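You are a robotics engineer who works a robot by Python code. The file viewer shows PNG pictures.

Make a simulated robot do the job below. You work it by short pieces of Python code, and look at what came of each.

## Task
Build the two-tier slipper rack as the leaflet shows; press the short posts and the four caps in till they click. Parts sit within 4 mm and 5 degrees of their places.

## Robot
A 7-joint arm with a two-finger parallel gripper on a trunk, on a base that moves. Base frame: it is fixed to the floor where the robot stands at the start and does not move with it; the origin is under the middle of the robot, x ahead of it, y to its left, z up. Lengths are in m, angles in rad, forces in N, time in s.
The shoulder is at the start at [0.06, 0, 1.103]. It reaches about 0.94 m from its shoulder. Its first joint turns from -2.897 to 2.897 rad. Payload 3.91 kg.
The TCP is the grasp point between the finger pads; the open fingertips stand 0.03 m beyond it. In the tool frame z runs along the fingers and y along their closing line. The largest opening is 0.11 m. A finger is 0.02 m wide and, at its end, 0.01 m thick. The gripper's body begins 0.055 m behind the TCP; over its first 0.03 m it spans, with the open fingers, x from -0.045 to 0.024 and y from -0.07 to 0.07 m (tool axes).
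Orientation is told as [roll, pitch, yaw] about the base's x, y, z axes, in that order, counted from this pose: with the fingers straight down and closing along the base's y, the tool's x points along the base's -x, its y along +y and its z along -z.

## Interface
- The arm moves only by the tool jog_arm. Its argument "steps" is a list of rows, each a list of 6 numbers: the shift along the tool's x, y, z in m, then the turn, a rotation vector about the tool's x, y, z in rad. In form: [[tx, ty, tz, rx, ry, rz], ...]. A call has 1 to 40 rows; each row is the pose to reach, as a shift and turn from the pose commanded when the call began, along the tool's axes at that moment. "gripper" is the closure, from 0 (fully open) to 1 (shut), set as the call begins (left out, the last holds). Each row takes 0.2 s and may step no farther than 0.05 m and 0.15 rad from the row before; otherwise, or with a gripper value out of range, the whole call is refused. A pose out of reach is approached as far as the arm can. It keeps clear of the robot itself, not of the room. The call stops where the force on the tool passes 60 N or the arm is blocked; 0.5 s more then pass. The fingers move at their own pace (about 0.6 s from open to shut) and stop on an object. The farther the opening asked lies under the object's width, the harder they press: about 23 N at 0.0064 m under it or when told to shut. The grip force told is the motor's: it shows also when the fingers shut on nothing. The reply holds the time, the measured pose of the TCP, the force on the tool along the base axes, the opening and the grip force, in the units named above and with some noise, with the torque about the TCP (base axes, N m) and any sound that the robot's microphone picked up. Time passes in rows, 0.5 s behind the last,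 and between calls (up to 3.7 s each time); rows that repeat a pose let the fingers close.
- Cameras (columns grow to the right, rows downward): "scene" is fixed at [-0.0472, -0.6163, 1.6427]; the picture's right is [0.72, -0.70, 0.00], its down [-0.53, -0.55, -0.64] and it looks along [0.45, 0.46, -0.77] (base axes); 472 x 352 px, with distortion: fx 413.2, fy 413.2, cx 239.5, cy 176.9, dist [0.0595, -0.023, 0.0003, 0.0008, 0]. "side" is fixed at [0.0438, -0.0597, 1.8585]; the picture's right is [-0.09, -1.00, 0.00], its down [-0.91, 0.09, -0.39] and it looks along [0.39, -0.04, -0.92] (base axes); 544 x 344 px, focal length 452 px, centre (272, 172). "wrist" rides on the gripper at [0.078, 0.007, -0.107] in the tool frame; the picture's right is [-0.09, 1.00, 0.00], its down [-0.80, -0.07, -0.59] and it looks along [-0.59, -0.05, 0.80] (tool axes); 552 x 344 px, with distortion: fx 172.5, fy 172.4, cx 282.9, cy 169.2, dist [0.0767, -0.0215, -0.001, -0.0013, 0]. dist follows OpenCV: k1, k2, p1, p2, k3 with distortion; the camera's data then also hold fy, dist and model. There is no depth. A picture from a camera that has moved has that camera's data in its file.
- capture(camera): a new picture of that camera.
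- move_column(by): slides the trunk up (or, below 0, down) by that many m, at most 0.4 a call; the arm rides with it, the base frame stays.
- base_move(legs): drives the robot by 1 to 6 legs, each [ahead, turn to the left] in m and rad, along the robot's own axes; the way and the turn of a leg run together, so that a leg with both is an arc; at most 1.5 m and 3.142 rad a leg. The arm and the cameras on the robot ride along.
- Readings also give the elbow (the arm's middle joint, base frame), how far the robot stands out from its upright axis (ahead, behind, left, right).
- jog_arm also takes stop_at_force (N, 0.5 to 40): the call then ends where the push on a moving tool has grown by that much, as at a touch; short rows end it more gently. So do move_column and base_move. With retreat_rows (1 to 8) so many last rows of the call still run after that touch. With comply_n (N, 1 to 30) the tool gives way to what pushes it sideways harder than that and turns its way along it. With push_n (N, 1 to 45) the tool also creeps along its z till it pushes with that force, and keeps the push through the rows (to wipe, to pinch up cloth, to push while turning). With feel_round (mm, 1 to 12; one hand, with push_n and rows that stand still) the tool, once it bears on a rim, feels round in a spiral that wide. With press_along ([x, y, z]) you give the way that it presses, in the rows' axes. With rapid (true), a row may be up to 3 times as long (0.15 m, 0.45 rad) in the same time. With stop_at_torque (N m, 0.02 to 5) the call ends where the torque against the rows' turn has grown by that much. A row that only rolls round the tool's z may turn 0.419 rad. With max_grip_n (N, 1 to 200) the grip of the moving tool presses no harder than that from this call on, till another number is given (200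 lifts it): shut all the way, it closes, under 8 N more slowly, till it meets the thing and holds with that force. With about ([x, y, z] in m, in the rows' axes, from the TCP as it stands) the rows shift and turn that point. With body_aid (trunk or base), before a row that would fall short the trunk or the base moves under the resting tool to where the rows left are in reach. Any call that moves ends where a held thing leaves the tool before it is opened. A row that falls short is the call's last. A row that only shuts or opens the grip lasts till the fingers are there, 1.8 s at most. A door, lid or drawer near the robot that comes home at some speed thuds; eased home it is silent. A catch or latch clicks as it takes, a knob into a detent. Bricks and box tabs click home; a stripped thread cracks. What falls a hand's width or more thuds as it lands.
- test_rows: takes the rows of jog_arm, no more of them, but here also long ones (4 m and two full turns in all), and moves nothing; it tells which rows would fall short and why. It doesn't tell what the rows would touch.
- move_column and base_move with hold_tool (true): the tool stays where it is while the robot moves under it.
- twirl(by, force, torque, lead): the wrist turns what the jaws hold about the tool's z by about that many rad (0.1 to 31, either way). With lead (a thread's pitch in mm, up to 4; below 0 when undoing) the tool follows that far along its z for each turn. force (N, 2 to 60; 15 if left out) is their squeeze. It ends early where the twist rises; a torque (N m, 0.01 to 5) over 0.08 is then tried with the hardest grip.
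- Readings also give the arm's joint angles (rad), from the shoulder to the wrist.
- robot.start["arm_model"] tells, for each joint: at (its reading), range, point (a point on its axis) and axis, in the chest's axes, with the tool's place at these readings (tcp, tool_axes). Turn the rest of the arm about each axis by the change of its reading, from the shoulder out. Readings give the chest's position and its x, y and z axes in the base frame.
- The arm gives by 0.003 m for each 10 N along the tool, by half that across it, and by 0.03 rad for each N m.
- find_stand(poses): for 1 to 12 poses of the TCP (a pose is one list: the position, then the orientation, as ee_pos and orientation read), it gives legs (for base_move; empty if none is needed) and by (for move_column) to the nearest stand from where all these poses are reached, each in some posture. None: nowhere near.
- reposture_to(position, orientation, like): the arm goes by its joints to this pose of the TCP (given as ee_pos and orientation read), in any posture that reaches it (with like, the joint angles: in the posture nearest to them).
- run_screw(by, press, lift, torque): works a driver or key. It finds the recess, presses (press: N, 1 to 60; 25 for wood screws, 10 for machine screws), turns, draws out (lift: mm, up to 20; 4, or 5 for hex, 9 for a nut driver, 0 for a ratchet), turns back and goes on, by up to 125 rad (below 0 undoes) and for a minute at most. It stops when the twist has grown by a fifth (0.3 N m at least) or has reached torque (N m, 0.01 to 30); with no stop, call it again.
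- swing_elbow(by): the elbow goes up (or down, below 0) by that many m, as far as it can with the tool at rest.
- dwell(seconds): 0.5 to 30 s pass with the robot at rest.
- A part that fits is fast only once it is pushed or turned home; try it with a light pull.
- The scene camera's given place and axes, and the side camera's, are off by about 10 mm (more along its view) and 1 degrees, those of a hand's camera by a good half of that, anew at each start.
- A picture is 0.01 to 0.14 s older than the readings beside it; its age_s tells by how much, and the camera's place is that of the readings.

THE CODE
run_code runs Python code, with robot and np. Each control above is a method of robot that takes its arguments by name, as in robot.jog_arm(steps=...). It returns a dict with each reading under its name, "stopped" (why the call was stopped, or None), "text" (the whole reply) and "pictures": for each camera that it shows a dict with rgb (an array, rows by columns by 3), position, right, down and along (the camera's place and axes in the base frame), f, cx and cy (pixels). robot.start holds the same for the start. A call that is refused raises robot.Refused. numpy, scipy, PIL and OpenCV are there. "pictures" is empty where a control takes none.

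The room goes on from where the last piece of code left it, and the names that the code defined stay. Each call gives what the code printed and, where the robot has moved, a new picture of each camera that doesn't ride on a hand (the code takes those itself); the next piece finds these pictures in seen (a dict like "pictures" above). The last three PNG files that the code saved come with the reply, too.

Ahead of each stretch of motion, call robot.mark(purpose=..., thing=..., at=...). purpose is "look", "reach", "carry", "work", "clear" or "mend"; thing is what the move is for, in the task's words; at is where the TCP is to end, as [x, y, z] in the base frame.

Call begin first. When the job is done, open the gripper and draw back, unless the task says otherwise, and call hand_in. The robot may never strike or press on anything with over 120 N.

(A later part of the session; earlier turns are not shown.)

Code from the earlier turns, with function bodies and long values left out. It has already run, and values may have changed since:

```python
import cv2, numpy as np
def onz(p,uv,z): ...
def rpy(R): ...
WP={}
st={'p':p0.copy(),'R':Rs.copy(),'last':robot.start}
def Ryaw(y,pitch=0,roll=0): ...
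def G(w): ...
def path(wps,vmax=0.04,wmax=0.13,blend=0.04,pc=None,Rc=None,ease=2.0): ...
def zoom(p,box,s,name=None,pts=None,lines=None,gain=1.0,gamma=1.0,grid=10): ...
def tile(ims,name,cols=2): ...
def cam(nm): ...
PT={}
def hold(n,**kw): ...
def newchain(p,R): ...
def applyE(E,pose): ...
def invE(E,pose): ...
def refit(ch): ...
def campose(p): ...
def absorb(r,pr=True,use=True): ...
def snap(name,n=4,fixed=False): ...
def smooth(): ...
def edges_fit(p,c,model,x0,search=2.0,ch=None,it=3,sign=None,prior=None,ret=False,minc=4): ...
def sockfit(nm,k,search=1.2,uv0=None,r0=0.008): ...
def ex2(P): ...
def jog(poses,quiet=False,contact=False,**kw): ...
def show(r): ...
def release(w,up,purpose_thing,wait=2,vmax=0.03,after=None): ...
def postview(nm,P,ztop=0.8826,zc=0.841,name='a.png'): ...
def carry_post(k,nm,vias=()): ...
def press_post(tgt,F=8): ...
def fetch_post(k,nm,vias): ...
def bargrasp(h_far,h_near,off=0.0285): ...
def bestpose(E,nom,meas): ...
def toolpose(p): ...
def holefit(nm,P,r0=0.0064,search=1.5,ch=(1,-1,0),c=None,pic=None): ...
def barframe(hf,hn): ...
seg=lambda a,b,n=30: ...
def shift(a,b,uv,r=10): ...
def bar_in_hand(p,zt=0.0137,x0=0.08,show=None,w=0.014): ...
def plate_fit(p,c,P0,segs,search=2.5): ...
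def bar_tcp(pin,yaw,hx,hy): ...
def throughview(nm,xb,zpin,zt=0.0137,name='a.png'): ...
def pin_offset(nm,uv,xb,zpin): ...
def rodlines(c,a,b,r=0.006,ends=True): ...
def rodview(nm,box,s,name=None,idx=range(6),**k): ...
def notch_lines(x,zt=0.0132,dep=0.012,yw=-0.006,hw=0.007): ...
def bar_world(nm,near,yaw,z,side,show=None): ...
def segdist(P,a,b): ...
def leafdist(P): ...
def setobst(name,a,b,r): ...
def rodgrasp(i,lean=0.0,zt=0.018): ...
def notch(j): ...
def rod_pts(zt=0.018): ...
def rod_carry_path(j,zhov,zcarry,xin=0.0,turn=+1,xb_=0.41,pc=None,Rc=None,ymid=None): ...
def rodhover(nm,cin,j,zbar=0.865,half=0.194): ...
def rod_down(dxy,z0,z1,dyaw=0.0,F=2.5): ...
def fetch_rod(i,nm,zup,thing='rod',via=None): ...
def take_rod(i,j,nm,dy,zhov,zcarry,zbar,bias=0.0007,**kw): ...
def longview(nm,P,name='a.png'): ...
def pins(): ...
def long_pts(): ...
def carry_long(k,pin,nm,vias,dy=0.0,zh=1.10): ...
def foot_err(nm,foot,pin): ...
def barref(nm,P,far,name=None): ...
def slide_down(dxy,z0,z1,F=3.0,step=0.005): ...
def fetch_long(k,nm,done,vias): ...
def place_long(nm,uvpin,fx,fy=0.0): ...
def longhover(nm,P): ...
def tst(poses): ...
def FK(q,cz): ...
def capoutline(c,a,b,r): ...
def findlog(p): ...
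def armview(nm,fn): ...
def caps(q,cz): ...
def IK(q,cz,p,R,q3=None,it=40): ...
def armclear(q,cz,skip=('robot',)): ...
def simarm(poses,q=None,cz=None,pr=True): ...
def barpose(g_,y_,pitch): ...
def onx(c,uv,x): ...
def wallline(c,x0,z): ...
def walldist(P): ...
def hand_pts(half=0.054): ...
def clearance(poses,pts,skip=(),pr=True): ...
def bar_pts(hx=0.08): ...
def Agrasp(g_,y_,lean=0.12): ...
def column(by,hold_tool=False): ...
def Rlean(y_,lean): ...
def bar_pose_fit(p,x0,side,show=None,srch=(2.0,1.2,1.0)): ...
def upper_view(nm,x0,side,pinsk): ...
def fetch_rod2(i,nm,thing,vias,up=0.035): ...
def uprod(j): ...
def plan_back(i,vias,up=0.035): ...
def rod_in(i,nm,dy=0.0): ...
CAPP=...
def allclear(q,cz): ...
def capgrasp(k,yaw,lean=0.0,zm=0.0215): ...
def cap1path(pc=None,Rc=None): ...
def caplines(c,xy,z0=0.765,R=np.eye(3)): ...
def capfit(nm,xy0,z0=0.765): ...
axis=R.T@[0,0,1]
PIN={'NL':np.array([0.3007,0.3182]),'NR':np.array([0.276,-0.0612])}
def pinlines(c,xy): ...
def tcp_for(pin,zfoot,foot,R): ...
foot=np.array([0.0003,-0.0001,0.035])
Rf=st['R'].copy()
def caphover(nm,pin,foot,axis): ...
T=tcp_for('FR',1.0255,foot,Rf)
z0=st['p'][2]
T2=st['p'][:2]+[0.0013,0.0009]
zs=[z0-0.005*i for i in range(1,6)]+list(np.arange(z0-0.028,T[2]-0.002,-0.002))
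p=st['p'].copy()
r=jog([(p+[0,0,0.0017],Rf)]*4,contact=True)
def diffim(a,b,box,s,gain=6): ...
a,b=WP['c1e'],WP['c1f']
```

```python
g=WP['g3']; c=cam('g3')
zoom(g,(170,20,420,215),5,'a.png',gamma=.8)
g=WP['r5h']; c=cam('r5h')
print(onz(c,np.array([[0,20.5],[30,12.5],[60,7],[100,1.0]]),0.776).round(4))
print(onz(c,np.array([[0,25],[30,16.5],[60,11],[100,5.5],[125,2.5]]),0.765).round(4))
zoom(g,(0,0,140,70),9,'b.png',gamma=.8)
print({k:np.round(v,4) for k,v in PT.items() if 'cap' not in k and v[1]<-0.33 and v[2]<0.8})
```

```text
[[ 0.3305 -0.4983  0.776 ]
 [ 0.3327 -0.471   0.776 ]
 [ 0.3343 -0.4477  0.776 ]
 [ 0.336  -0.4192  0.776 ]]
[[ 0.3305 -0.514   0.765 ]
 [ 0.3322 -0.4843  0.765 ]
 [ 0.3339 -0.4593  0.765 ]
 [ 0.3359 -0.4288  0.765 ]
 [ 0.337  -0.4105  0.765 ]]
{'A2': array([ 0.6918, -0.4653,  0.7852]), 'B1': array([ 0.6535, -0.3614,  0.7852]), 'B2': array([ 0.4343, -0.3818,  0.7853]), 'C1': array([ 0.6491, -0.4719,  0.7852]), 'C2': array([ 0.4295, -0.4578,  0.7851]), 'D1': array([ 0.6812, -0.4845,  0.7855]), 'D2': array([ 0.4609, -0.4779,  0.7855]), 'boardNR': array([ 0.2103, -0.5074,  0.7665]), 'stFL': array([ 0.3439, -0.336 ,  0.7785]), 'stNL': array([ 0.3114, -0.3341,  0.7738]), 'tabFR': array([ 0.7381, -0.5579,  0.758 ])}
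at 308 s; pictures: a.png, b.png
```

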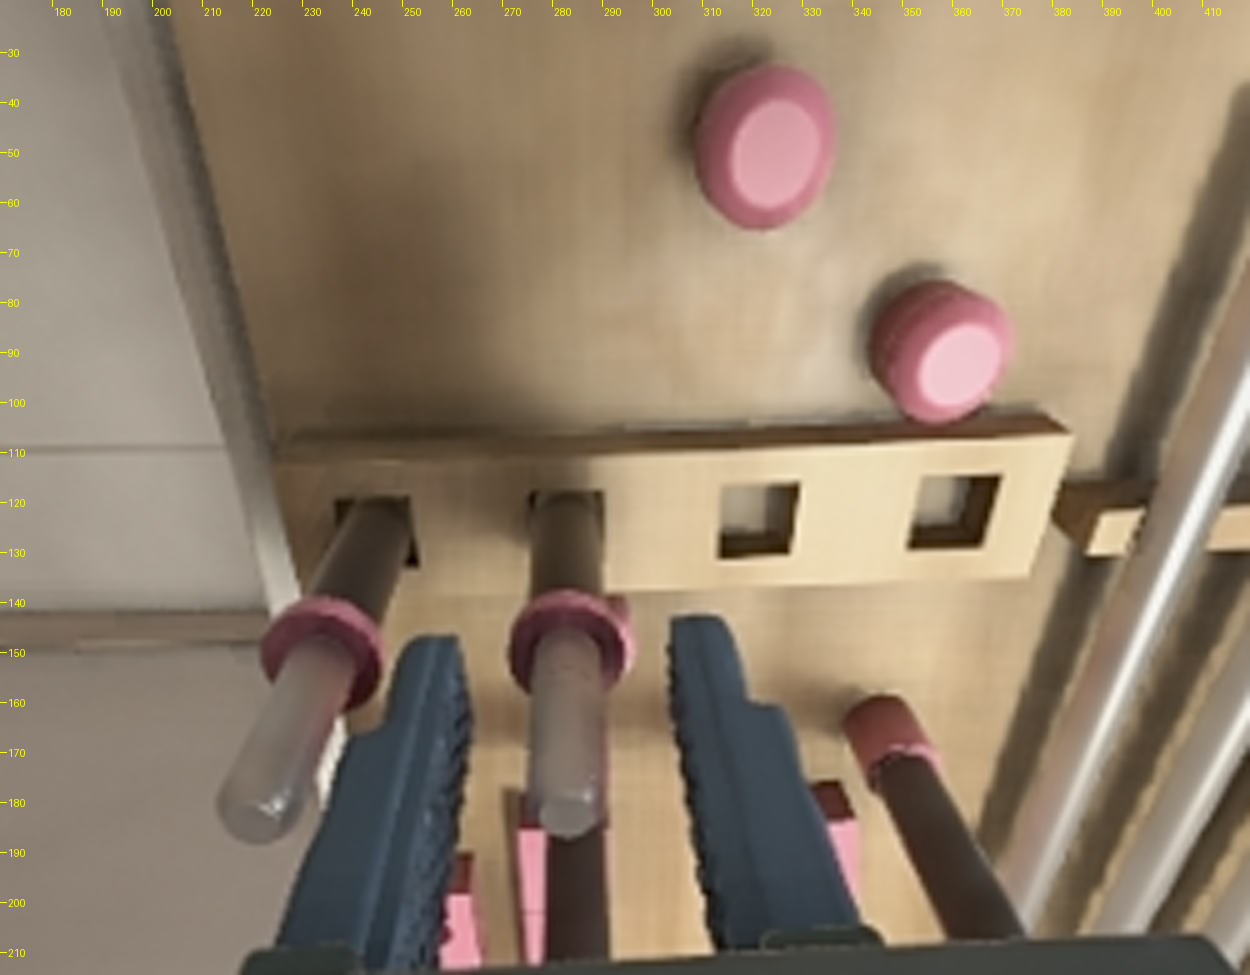

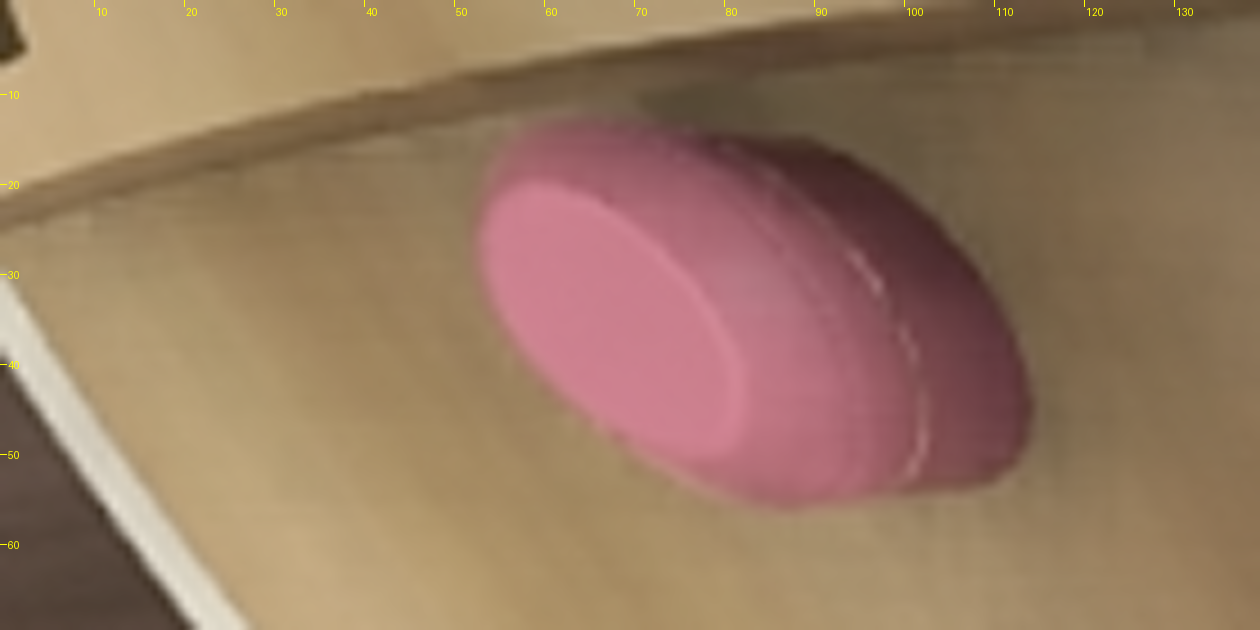

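```python
def capobst(pin): setobst('cap'+pin,[*PIN[pin],1.03],[*PIN[pin],1.038],0.012)
def cap_leave(up=0.035,back=0.0019):
    p=st['p'].copy(); R=st['R'].copy(); robot.mark(purpose='work',thing='cap',at=list(p-[0,0,back]))
    r=jog([(p-[0,0,back],R)],contact=True)
    return release(0.042,up,'cap')
def cap_fetch_path(k,vias,pc=None,Rc=None,yaw=-0.064):
    gp,gR=capgrasp(k,yaw)
    return path(list(vias)+[(gp+[0,0,0.12],gR),(gp+[0,0,0.04],None)],vmax=0.038,wmax=0.135,blend=[0.04]*len(vias)+[0.04],ease=3,pc=pc,Rc=Rc),gp,gR
def cap_fetch(k,nm,vias,yaw=-0.064):
    ps,gp,gR=cap_fetch_path(k,vias,yaw=yaw); full=ps+[(gp,gR)]
    b_,_=simarm(full); o=clearance(full[3:],hand_pts(0.056)); t=tst(full); assert 'every' in t,t
    assert b_[0]>0.03 and min([v[0] for v in o.values()]+[1])>0.015
    robot.mark(purpose='reach',thing='cap',at=list(gp))
    jog(ps,gripper=G(0.042)); g=snap(nm,n=6,fixed=True); c=cam(nm); print('at cap',toolpose(g)[0]-gp,rpy(toolpose(g)[1]))
    x,rms,model=capfit(nm,CAPP[k]); print('fit',x,rms,'diff mm',((x-CAPP[k])*1e3).round(1))
    zoom(g,(225,70,345,200),7,'a.png',lines=caplines(c,CAPP[k]),gamma=.7); return x
capobst('FR')
vias=[([0.455,-0.17,1.095],Ryaw(0.02,-0.11))]
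ps,gp,gR=cap_fetch_path('cap2',vias,pc=st['p']+[0,0,0.033],Rc=st['R']); full=[(st['p']+[0,0,0.033],st['R'])]+ps+[(gp,gR)]
b_,_=simarm(full); o=clearance(full[3:],hand_pts(0.056)); t=tst(full); print(t); print(np.array([[*q_,*rpy(R)] for q_,R in ps]).round(3))
assert 'every' in t and b_[0]>0.03 and min(v[0] for v in o.values())>0.015
cap_leave(); g=snap('a_c2',n=6,fixed=True); zoom(g,(235,90,335,200),8,'b.png',gamma=.7)
x=cap_fetch('cap2','c2h',vias)
```

```text
arm (0.122, 'hand', 'capFR', 0) ik err 0.0 q end [ 0.86  1.03 -0.18  1.67  0.34  0.48 -1.19] elbow [ 0.28  -0.265  1.298]
clearance 16 {'capFR': (0.027, 0), 'kFR': (0.036, 0), 'upR': (0.04, 0), 'ur2': (0.049, 0)}
every row is in reach
[[ 0.489 -0.08   1.094 -0.    -0.157  0.048]
 [ 0.483 -0.097  1.094 -0.    -0.148  0.043]
 [ 0.472 -0.126  1.095  0.    -0.133  0.034]
 [ 0.459 -0.16   1.092  0.    -0.115  0.023]
 [ 0.446 -0.193  1.08   0.    -0.101  0.013]
 [ 0.435 -0.223  1.061  0.001 -0.089  0.004]
 [ 0.424 -0.252  1.042  0.001 -0.077 -0.005]
 [ 0.413 -0.282  1.023  0.001 -0.065 -0.014]
 [ 0.401 -0.311  1.004  0.001 -0.053 -0.023]
 [ 0.39  -0.341  0.985  0.001 -0.042 -0.032]
 [ 0.379 -0.37   0.966  0.001 -0.03  -0.041]
 [ 0.368 -0.4    0.947  0.001 -0.018 -0.05 ]
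 [ 0.357 -0.428  0.926  0.    -0.006 -0.06 ]
 [ 0.351 -0.443  0.894  0.     0.    -0.064]
 [ 0.351 -0.445  0.863  0.     0.    -0.064]
 [ 0.351 -0.445  0.845  0.     0.    -0.064]
 [ 0.351 -0.445  0.838  0.     0.    -0.064]]
t 308.5 pos [0.4926, -0.0734, 1.0588] ori [-0.003, -0.159, 0.051] F [-0.1, -1.1, 0.4] T [-0.07, -0.05, -0.02] w 0.0231 g 22.9
   q [0.063, 0.272, -0.141, 2.11, 0.129, 0.613, -0.344] elbow [0.1987, -0.014, 1.4877] chest z 1.133 []
   est [ 0.4914 -0.0745  1.0592] [-0.0003 -0.1596  0.0501] ee- [ 1.2  1.1 -0.4] cam- [ 1.1 -0.1 -0. ] rot [-2.1  0.9 -0.3]
t 310.5 pos [0.4918, -0.0753, 1.0933] ori [-0.003, -0.159, 0.051] F [-0.2, -0.7, -0.1] T [0.0, 0.01, 0.0] w 0.0422 g 0.0
   q [0.054, 0.211, -0.15, 2.073, 0.105, 0.707, -0.321] elbow [0.1776, -0.0117, 1.4964] chest z 1.1329 []
   est [ 0.4914 -0.0745  1.0941] [-0.0006 -0.1596  0.05  ] ee- [ 0.4 -0.8 -0.9] cam- [ 0.8 -0.3 -1. ] rot [-2.   0.  -0.3]
arm (0.122, 'hand', 'capFR', 0) ik err 0.0 q end [ 0.86  1.03 -0.18  1.67  0.34  0.48 -1.19] elbow [ 0.28  -0.265  1.298]
clearance 15 {'capFR': (0.057, 0)}
t 314.3 pos [0.3514, -0.4438, 0.8369] ori [0.001, -0.002, -0.06] F [0.4, 0.5, 0.0] T [0.01, 0.0, -0.01] w 0.0422 g 0.0
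   q [0.862, 0.939, -0.176, 1.703, 0.291, 0.522, -1.161] elbow [0.2683, -0.2558, 1.3286] chest z 1.1329 []
   est [ 0.351  -0.4444  0.8381] [ 0.0004 -0.0003 -0.0637] ee- [ 0.6  0.8 -1.6] cam- [ 1.1  0.1 -1.2] rot [ 1.  -1.8  3.6]
at cap [0.0007 0.0004 0.0391] [ 0.0011 -0.0018 -0.0604]
fit [ 0.3534 -0.444 ] 0.7828138728822776 diff mm [2.6 0.6]
at 314 s; pictures: scene, side, b.png, a.png
```

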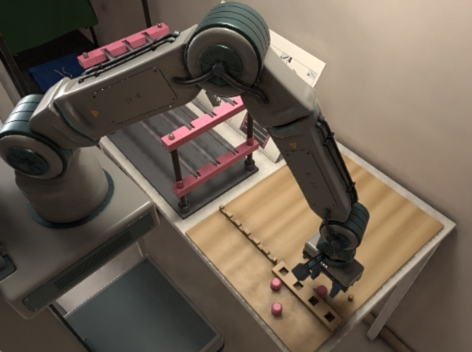

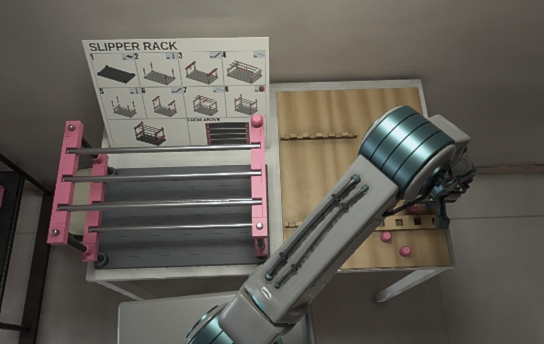

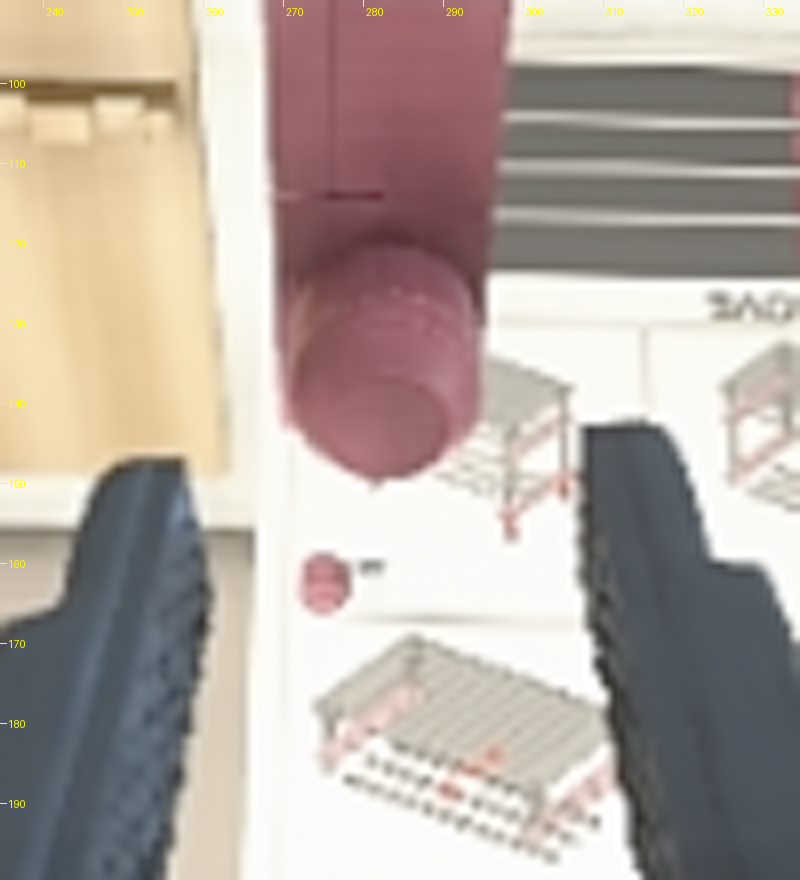

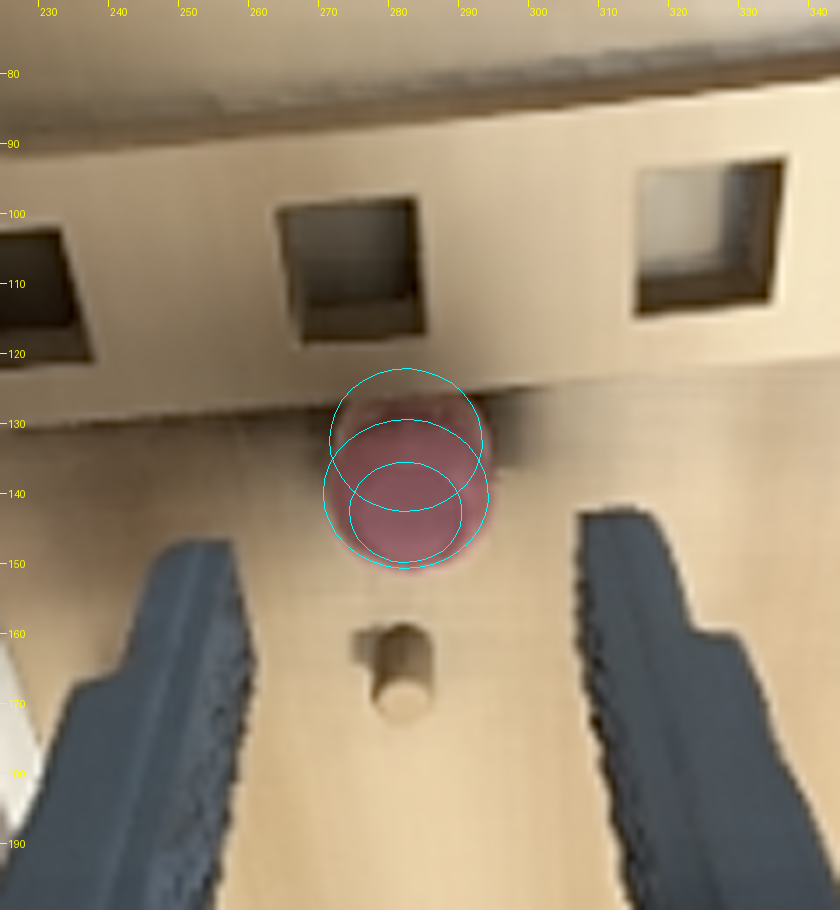

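```python
c=cam('c2h'); c5=cam('r5h')
for z in (0.774,0.776,0.778,0.780,0.782):
    print(z,onz(c,np.array([[250,129.0],[310,123.8]]),z)[:,:2].round(4).tolist(),onz(c5,np.array([[30,12.5],[60,7.2],[100,1.8]]),z)[:,:2].round(4).tolist())
print(onz(c,np.array([[283,143.5]]),0.788))
```

```text
0.774 [[0.3375, -0.4764], [0.3411, -0.4152]] [[0.3322, -0.473], [0.334, -0.4496], [0.336, -0.4209]]
0.776 [[0.3367, -0.4758], [0.3403, -0.4154]] [[0.3327, -0.471], [0.3344, -0.4478], [0.3364, -0.4195]]
0.778 [[0.3359, -0.4753], [0.3394, -0.4156]] [[0.3331, -0.4689], [0.3348, -0.446], [0.3368, -0.418]]
0.78 [[0.3351, -0.4748], [0.3385, -0.4158]] [[0.3336, -0.4668], [0.3353, -0.4442], [0.3372, -0.4166]]
0.782 [[0.3342, -0.4742], [0.3377, -0.416]] [[0.334, -0.4648], [0.3357, -0.4425], [0.3376, -0.4152]]
[[ 0.3515 -0.4442  0.788 ]]
at 314 s; pictures: none, as the robot has not moved
```

```python
def cap_in(k,nm,corr=(0,0,0),yaw=-0.064):
    gp,gR=capgrasp(k,yaw); gp=gp+corr; robot.mark(purpose='reach',thing='cap',at=list(gp))
    r=jog([(gp+[0,0,z],gR) for z in np.arange(0.035,-1e-6,-0.005)],stop_at_force=5)
    g=snap(nm,n=6,fixed=True); c=cam(nm); print(toolpose(g)[0],rpy(toolpose(g)[1]))
    zoom(g,(235,115,335,210),8,'a.png',lines=caplines(c,CAPP[k]),gamma=.7); return r
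CAPP['cap2']=np.array([0.3518,-0.4441])
r=cap_in('cap2','c2g',(-0.0002,-0.0003,0.0003))
```

```text
t 316.4 pos [0.3512, -0.4442, 0.7995] ori [-0.001, -0.004, -0.062] F [0.3, 0.2, 0.2] T [-0.01, -0.01, 0.0] w 0.0422 g 0.1
   q [0.878, 1.021, -0.154, 1.674, 0.298, 0.468, -1.168] elbow [0.2747, -0.2652, 1.2987] chest z 1.1329 []
   est [ 0.3517 -0.4445  0.7989] [-0.0003 -0.0004 -0.0638] ee- [-0.4  0.2  0.7] cam- [-0.5 -0.3 -0.6] rot [-0.3 -4.6  2.5]
[ 0.3518 -0.4445  0.7989] [-0.     -0.0046 -0.0615]
at 316 s; pictures: scene, side, a.png
```

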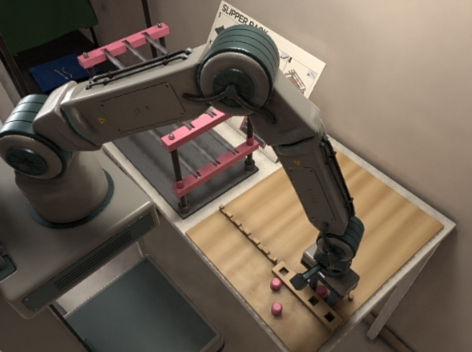

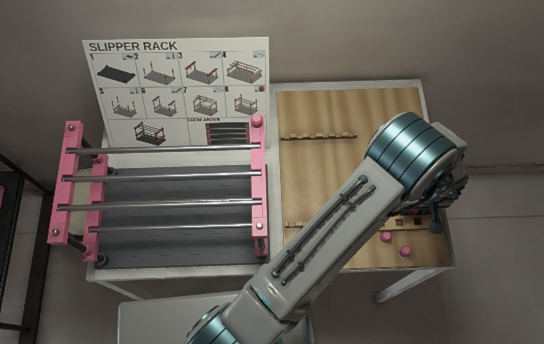

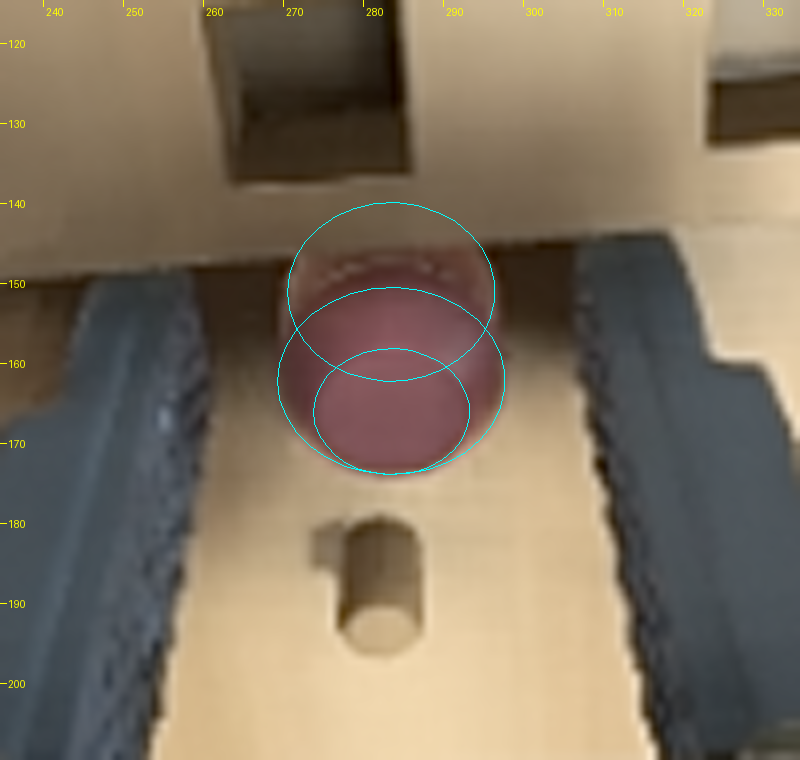

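```python
def cap_grip(nm,k):
    r=jog([(st['p'],st['R'])]*3,gripper=1.0,contact=True); assert 0.021<r['width']<0.026
    g=snap(nm,n=6); t,R=toolpose(g); foot=R.T@(np.array([*CAPP[k],0.765])-t); foot[1]=0.0; axis=R.T@[0,0,1]; print('foot',foot,'axis',axis); return foot,axis
def cap_carry_path(pin,foot,vias,Rf,pc=None,Rc=None,zf=1.063):
    p=st['p'].copy() if pc is None else pc; H=tcp_for(pin,zf,foot,Rf)
    w=[(p+[0,0,0.06],None)]+list(vias)+[(H+[0,0,0.006],Rf),(H,None)]
    return path(w,vmax=0.038,wmax=0.13,blend=[0.03]+[0.05]*len(vias)+[0.004],ease=3,pc=pc,Rc=Rc)
def cap_carry(pin,nm,foot,axis,vias,Rf):
    ps=cap_carry_path(pin,foot,vias,Rf); b_,_=simarm(ps); o=clearance(ps[:-4],np.r_[hand_pts(0.056),[foot]]); t=tst(ps+[(tcp_for(pin,1.022,foot,Rf),Rf)]); print(np.array([q_ for q_,R in ps]).round(3).tolist())
    assert 'every' in t,t
    assert b_[0]>0.03 and min([v[0] for v in o.values()]+[1])>0.018
    robot.mark(purpose='carry',thing='cap',at=list(tcp_for(pin,1.0255,foot,Rf)))
    r=jog(ps); snap(nm,n=8,fixed=True); caphover(nm,pin,foot,axis)
foot,axis=cap_grip('c2b','cap2'); Rf=Ryaw(-0.064,-0.002)
cap_carry('FL','c2c',foot,axis,[([0.40,-0.19,1.105],Rf)],Rf)
```

```text
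t 317.4 pos [0.3513, -0.4443, 0.7994] ori [-0.003, -0.003, -0.061] F [-0.8, -0.2, 0.3] T [0.04, 0.0, 0.0] w 0.023 g 23.0
   q [0.878, 1.021, -0.154, 1.672, 0.298, 0.468, -1.168] elbow [0.2747, -0.2652, 1.2987] chest z 1.1329 ['mean force: [0.11, 0.1, 0.15]']
   est [ 0.3517 -0.4445  0.7989] [-0.0003 -0.0004 -0.0638] ee- [-0.4  0.2  0.5] cam- [-0.5 -0.2 -0.8] rot [-0.9 -3.7  2.8]
foot [0.0002 0.     0.0338] axis [-0.0041 -0.0009 -1.    ]
arm (0.136, 'hand', 'kFL', 27) ik err 0.0 q end [-0.54  0.54  0.06  1.54 -0.04  1.06  0.68] elbow [0.253 0.12  1.44 ]
clearance 24 {'upR': (0.039, 15), 'ur2': (0.046, 18), 'capFR': (0.051, 16), 'ur1': (0.057, 14), 'kFR': (0.058, 16)}
[[0.352, -0.444, 0.805], [0.352, -0.444, 0.823], [0.352, -0.44, 0.854], [0.356, -0.419, 0.883], [0.361, -0.393, 0.909], [0.366, -0.367, 0.934], [0.371, -0.34, 0.96], [0.376, -0.314, 0.985], [0.381, -0.288, 1.01], [0.386, -0.262, 1.036], [0.391, -0.235, 1.061], [0.397, -0.208, 1.085], [0.404, -0.175, 1.1], [0.412, -0.139, 1.105], [0.421, -0.104, 1.105], [0.43, -0.068, 1.104], [0.438, -0.032, 1.104], [0.447, 0.004, 1.104], [0.456, 0.04, 1.104], [0.464, 0.076, 1.104], [0.473, 0.112, 1.104], [0.482, 0.147, 1.103], [0.491, 0.183, 1.103], [0.499, 0.219, 1.103], [0.508, 0.255, 1.103], [0.515, 0.285, 1.103], [0.52, 0.303, 1.102], [0.52, 0.304, 1.097]]
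t 323.5 pos [0.5191, 0.3046, 1.0958] ori [0.001, 0.002, -0.059] F [-1.2, 0.1, -0.2] T [0.01, 0.01, 0.02] w 0.023 g 22.8
   q [-0.56, 0.536, 0.033, 1.545, -0.016, 1.059, 0.66] elbow [0.2494, 0.1221, 1.4403] chest z 1.1326 []
   est [0.5195 0.3042 1.0965] [-0.0003 -0.0019 -0.0633] ee- [-0.8  0.4 -1. ] cam- [-0.2 -1.4  0. ] rot [1.8 4.  2.9]
foot [0.5188 0.3042 1.0626] off pin mm [-1.  0.] axis [ 0.006  -0.0029  1.    ]
at 323 s; pictures: scene, side, a.png, b.png
```

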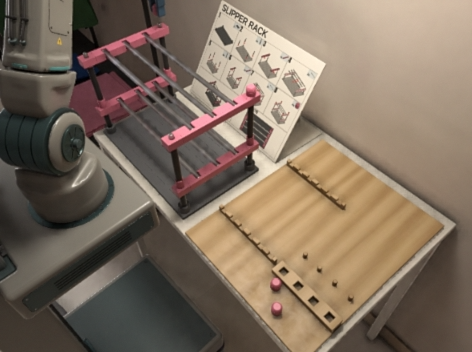

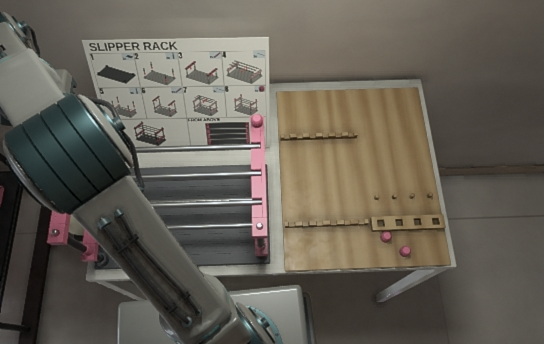

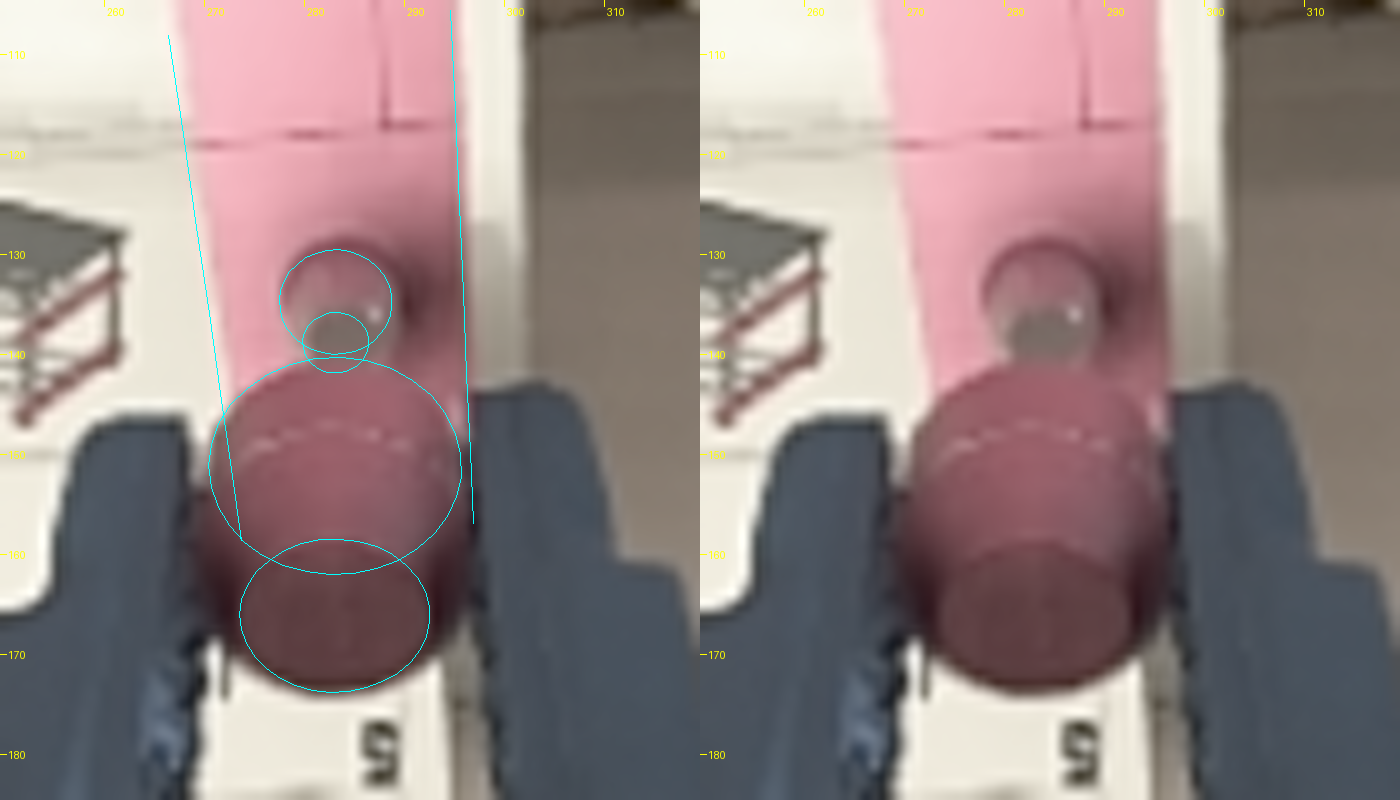

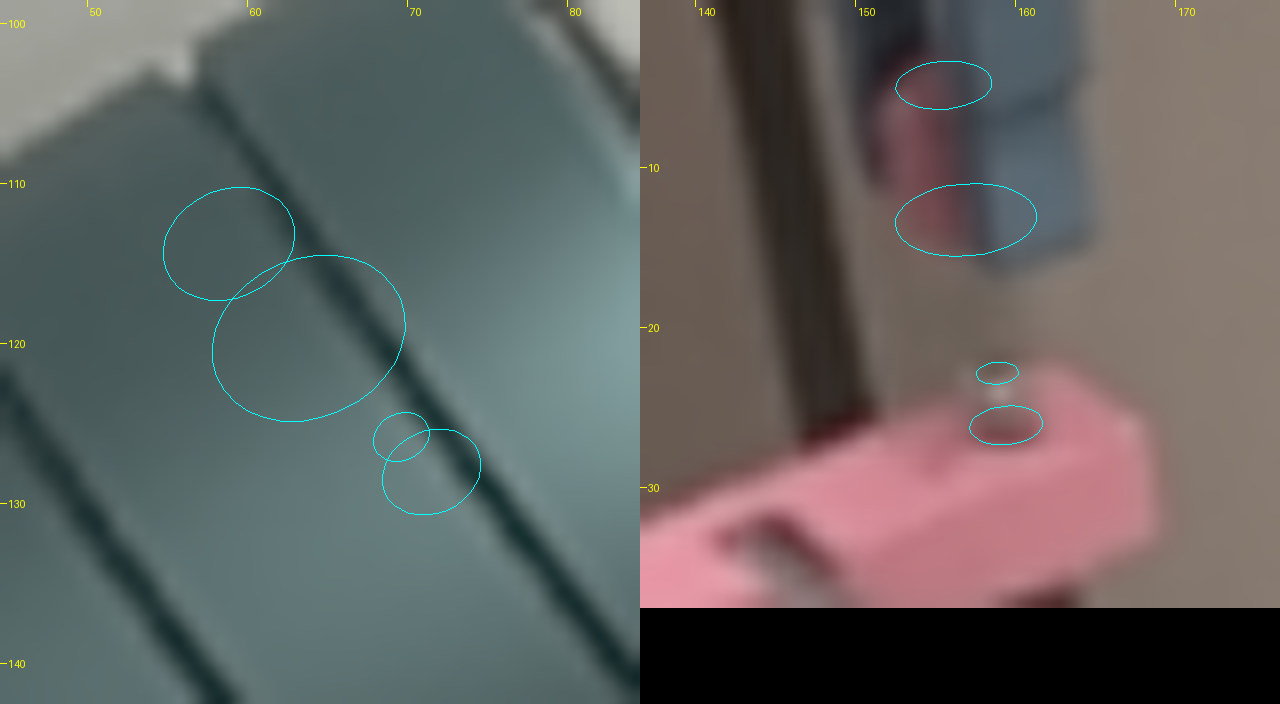

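```python
def cap_press(pin,nm,foot,axis,dxy,F=7):
    R=st['R'].copy(); T=tcp_for(pin,1.0247,foot,R); z0=st['p'][2]; T2=st['p'][:2]+dxy
    robot.mark(purpose='work',thing='cap',at=[T2[0],T2[1],T[2]])
    zs=[z0-0.005*i for i in range(1,6)]+list(np.arange(z0-0.028,T[2]-0.0052,-0.002))
    r=jog([(np.array([*T2,z]),R) for z in zs],stop_at_force=F); print('seat',T[2],'rows',len(zs))
    g=snap(nm,n=8,fixed=True); caphover(nm,pin,foot,axis); return r
r=cap_press('FL','c2d',foot,axis,[0.0005,0.0009])
```

```text
t 326.9 pos [0.5198, 0.3055, 1.0584] ori [-0.001, 0.0, -0.059] F [0.2, -0.3, 2.0] T [-0.08, -0.05, 0.03] w 0.023 g 22.9
   q [-0.564, 0.585, 0.031, 1.583, -0.021, 0.974, 0.663] elbow [0.2628, 0.1272, 1.4256] chest z 1.1325 ['heard: snap', "stopped in row 13: the force on the tool changed by as much as was asked; the commanded pose now lies on the row's line, as far along as the tool got"]
   est [0.52   0.3051 1.0586] [-0.0003 -0.0019 -0.0633] ee- [-0.2  0.4 -0.2] cam- [0.9 0.1 0.2] rot [0.2 1.4 3.3]
seat 1.0585018597647669 rows 13
foot [0.5198 0.3052 1.0248] off pin mm [0.1 1.1] axis [ 0.0036 -0.001   1.    ]
at 327 s; pictures: scene, side, a.png, b.png
```

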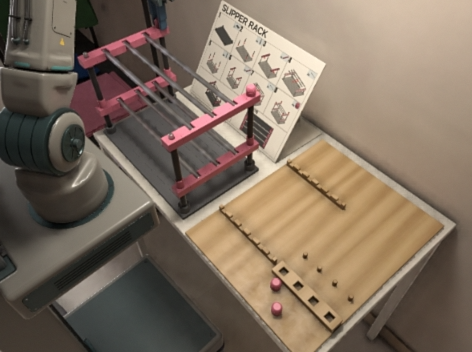

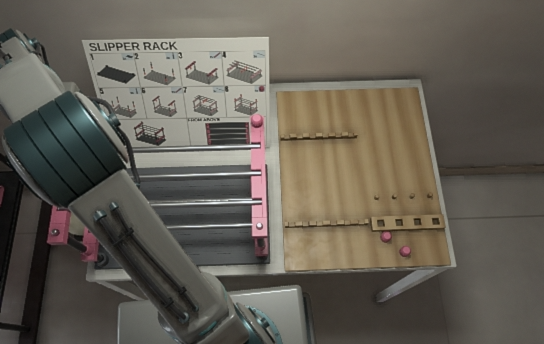

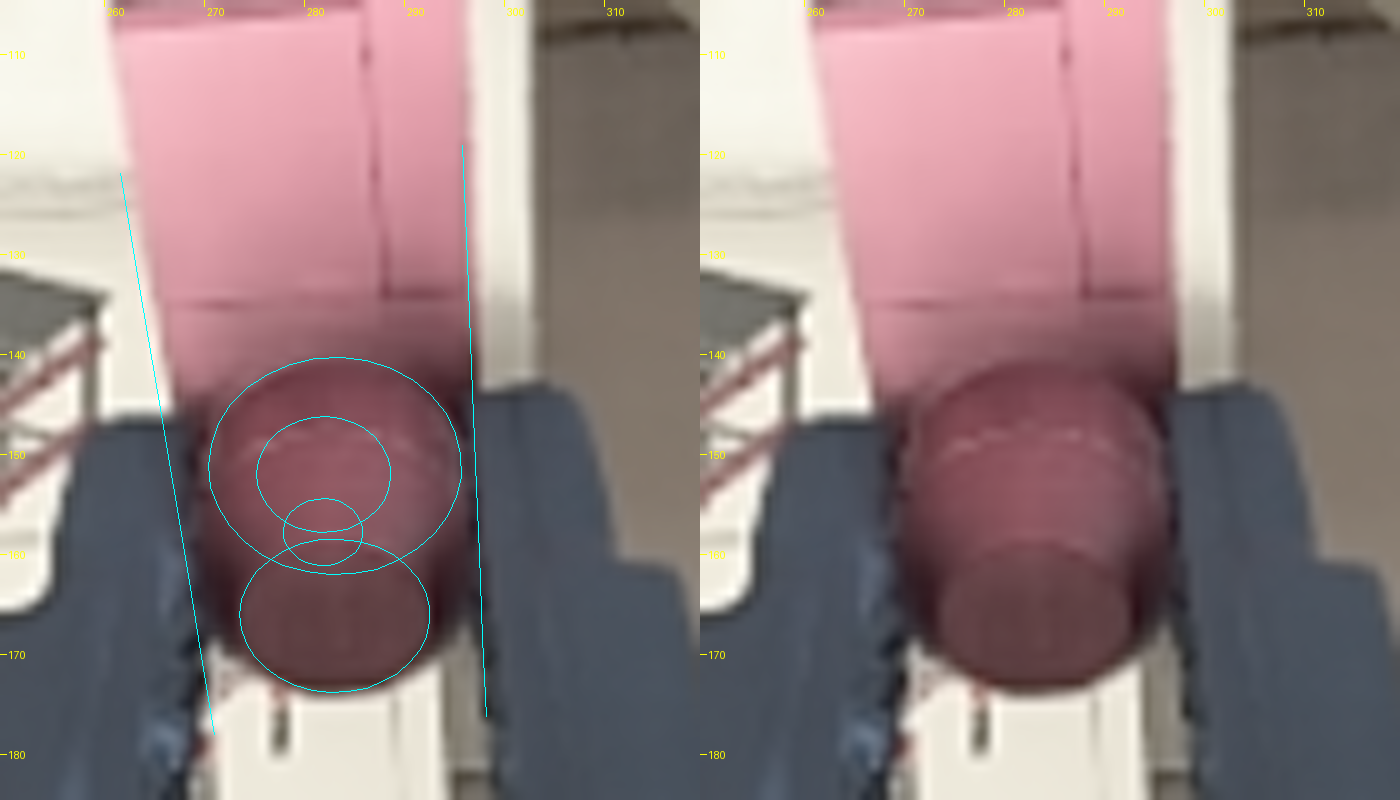

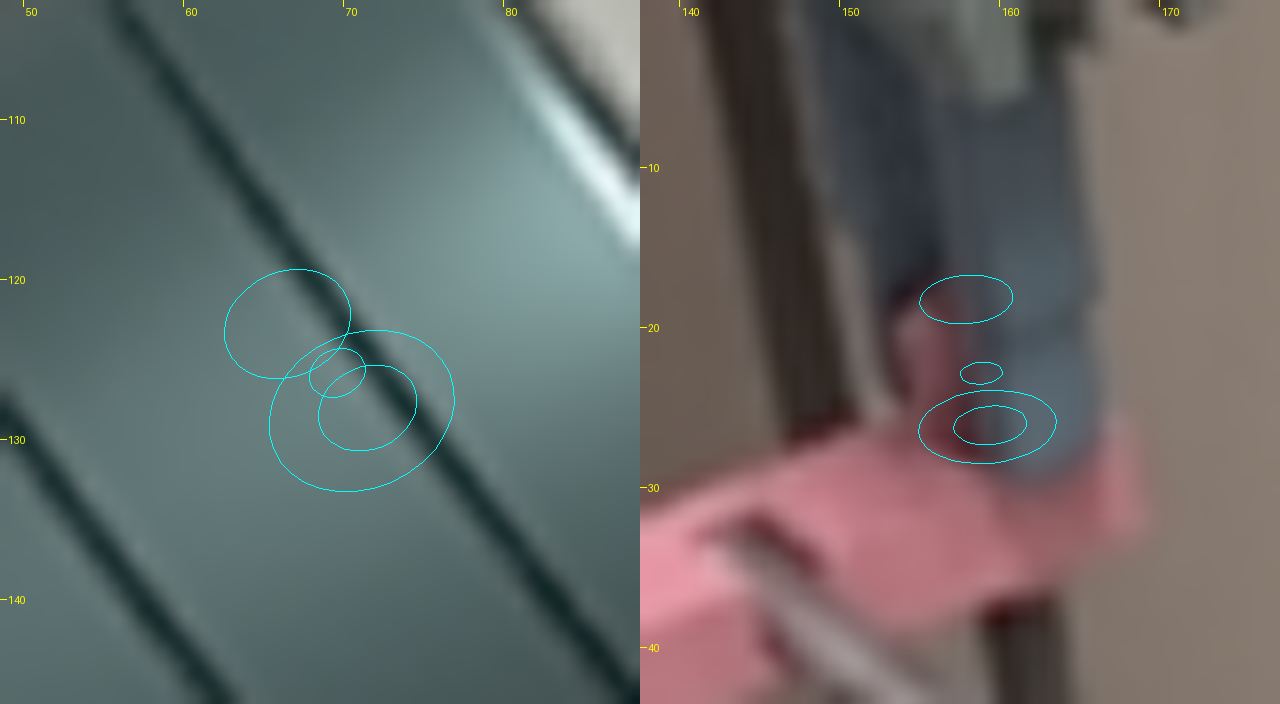

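```python
def cap_pull(nm0,nm,box,d=0.002):
    p=st['p'].copy(); R=st['R'].copy(); robot.mark(purpose='work',thing='cap',at=list(p+[0,0,d]))
    r=jog([(p+[0,0,d],R)]*4,contact=True); snap(nm,n=8,fixed=True); a,b=WP[nm0],WP[nm]
    tile([zoom(b,(230,20,340,190),4,gamma=.7),diffim(a,b,(230,20,340,190),4,3),zoom(b['scene'],box,5,gamma=.7),diffim(a['scene'],b['scene'],box,5,3)],'a.png',4)
cap_pull('c2d','c2f',(70,0,180,120))
capobst('FL')
for pin in('NL','NR'):
    for yaw in(-0.064,):
        for lean in (0,0.15):
            R=Ryaw(yaw,lean)
            for zf in(1.066,1.02):
                T=tcp_for(pin,zf,np.array([0,0,0.0335]),R); print(pin,yaw,lean,zf,robot.find_stand(poses=[[*T,*rpy(R)]])['text'][:200].replace('\n',' | '))
```

```text
t 327.8 pos [0.5195, 0.3044, 1.0597] ori [-0.001, 0.0, -0.059] F [-0.6, 0.1, -0.3] T [-0.02, -0.05, 0.02] w 0.023 g 22.7
   q [-0.564, 0.581, 0.031, 1.583, -0.021, 0.977, 0.663] elbow [0.2666, 0.1283, 1.4303] chest z 1.1326 ['mean force: [0.23, -0.43, -1.64]']
   est [0.52   0.3051 1.0606] [-0.0003 -0.0019 -0.0633] ee- [-0.5 -0.7 -0.9] cam- [-0.3  0.2 -0.8] rot [0.1 2.3 2.9]
NL -0.064 0 1.066 legs: [] | by: 0.0
NL -0.064 0 1.02 legs: [] | by: 0.0
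NL -0.064 0.15 1.066 legs: [] | by: 0.0
NL -0.064 0.15 1.02 legs: [] | by: 0.0
NR -0.064 0 1.066 legs: [] | by: 0.0
NR -0.064 0 1.02 legs: [] | by: -0.1
NR -0.064 0.15 1.066 legs: [] | by: 0.0
NR -0.064 0.15 1.02 legs: [] | by: 0.0
at 328 s; pictures: scene, side
```

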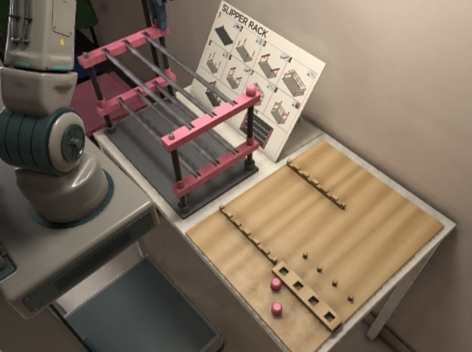

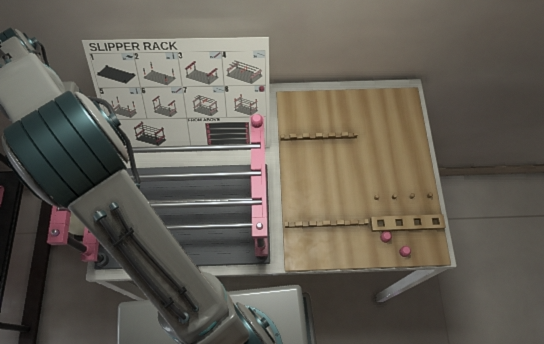

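```python
vias=[([0.36,-0.17,1.10],Ryaw(-0.064))]
ps,gp,gR=cap_fetch_path('cap3',vias,pc=st['p']+[0,0,0.036],Rc=st['R']); full=[(st['p']+[0,0,0.036],st['R'])]+ps+[(gp,gR)]
b_,_=simarm(full); o=clearance(full[3:],hand_pts(0.056)); t=tst(full); print(t); print(np.array([q_ for q_,R in ps]).round(3).tolist())
assert 'every' in t and b_[0]>0.03 and min(v[0] for v in o.values())>0.015
cap_leave(up=0.038,back=0.002); g=snap('a_c3',n=6,fixed=True); zoom(g,(235,90,335,200),8,'b.png',gamma=.7)
x=cap_fetch('cap3','c3h',vias)
```

```text
arm (0.125, 'hand', 'capFL', 0) ik err 0.0 q end [ 0.89  0.91 -0.14  2.03  0.49  0.23 -1.39] elbow [ 0.259 -0.254  1.336]
clearance 25 {'capFL': (0.028, 0), 'kFL': (0.037, 0), 'upR': (0.038, 10), 'upL': (0.041, 0), 'ur2': (0.043, 2), 'ur1': (0.045, 9)}
every row is in reach
[[0.518, 0.299, 1.097], [0.512, 0.282, 1.097], [0.502, 0.253, 1.097], [0.491, 0.218, 1.097], [0.479, 0.183, 1.097], [0.467, 0.148, 1.098], [0.455, 0.113, 1.098], [0.443, 0.078, 1.098], [0.432, 0.043, 1.098], [0.42, 0.008, 1.099], [0.408, -0.027, 1.099], [0.396, -0.062, 1.099], [0.385, -0.097, 1.099], [0.373, -0.132, 1.1], [0.361, -0.166, 1.094], [0.351, -0.196, 1.076], [0.341, -0.222, 1.051], [0.332, -0.248, 1.027], [0.322, -0.274, 1.003], [0.313, -0.3, 0.978], [0.304, -0.326, 0.954], [0.295, -0.351, 0.928], [0.29, -0.363, 0.894], [0.29, -0.364, 0.863], [0.29, -0.364, 0.845], [0.29, -0.364, 0.838]]
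t 328.2 pos [0.5204, 0.3053, 1.0582] ori [-0.001, 0.0, -0.059] F [0.5, -0.3, -0.5] T [-0.05, 0.01, 0.02] w 0.023 g 23.1
   q [-0.564, 0.585, 0.031, 1.583, -0.021, 0.974, 0.663] elbow [0.2642, 0.1302, 1.4273] chest z 1.1326 []
   est [0.52   0.3051 1.0586] [-0.0003 -0.0019 -0.0633] ee- [ 0.4  0.2 -0.4] cam- [ 1.7 -0.1  0.7] rot [0.2 2.1 3.8]
t 329.9 pos [0.5206, 0.3057, 1.0952] ori [-0.001, 0.0, -0.059] F [-0.7, 0.3, 0.0] T [0.01, -0.04, -0.01] w 0.0419 g 0.0
   q [-0.564, 0.539, 0.033, 1.541, -0.019, 1.059, 0.661] elbow [0.2518, 0.1227, 1.4381] chest z 1.1326 []
   est [0.52   0.305  1.0964] [-0.0003 -0.0015 -0.063 ] ee- [ 0.6  0.6 -1.4] cam- [-0.2 -0.9 -0.9] rot [-0.2  2.6  2.6]
arm (0.125, 'hand', 'capFL', 0) ik err 0.0 q end [ 0.89  0.91 -0.14  2.03  0.49  0.23 -1.39] elbow [ 0.259 -0.254  1.336]
clearance 24 {'upR': (0.038, 9), 'ur2': (0.043, 1), 'ur1': (0.045, 8), 'capFL': (0.059, 0)}
t 335.6 pos [0.2895, -0.3645, 0.8355] ori [-0.001, 0.0, -0.059] F [-0.6, 0.0, -0.5] T [-0.02, -0.03, 0.01] w 0.0419 g 0.0
   q [0.873, 0.812, -0.161, 2.065, 0.41, 0.297, -1.318] elbow [0.2495, -0.2354, 1.3661] chest z 1.1326 []
   est [ 0.29   -0.3646  0.838 ] [ 0.0006  0.0003 -0.0637] ee- [-0.5 -0.  -3. ] cam- [-0.4 -0.5 -1.5] rot [0.  0.6 3.6]
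at cap [-0.0003 -0.0002  0.0386] [-0.      0.0006 -0.0604]
fit [ 0.2909 -0.3646] 0.6375743138001357 diff mm [ 0.9 -0.1]
at 336 s; pictures: scene, side, b.png, a.png
```

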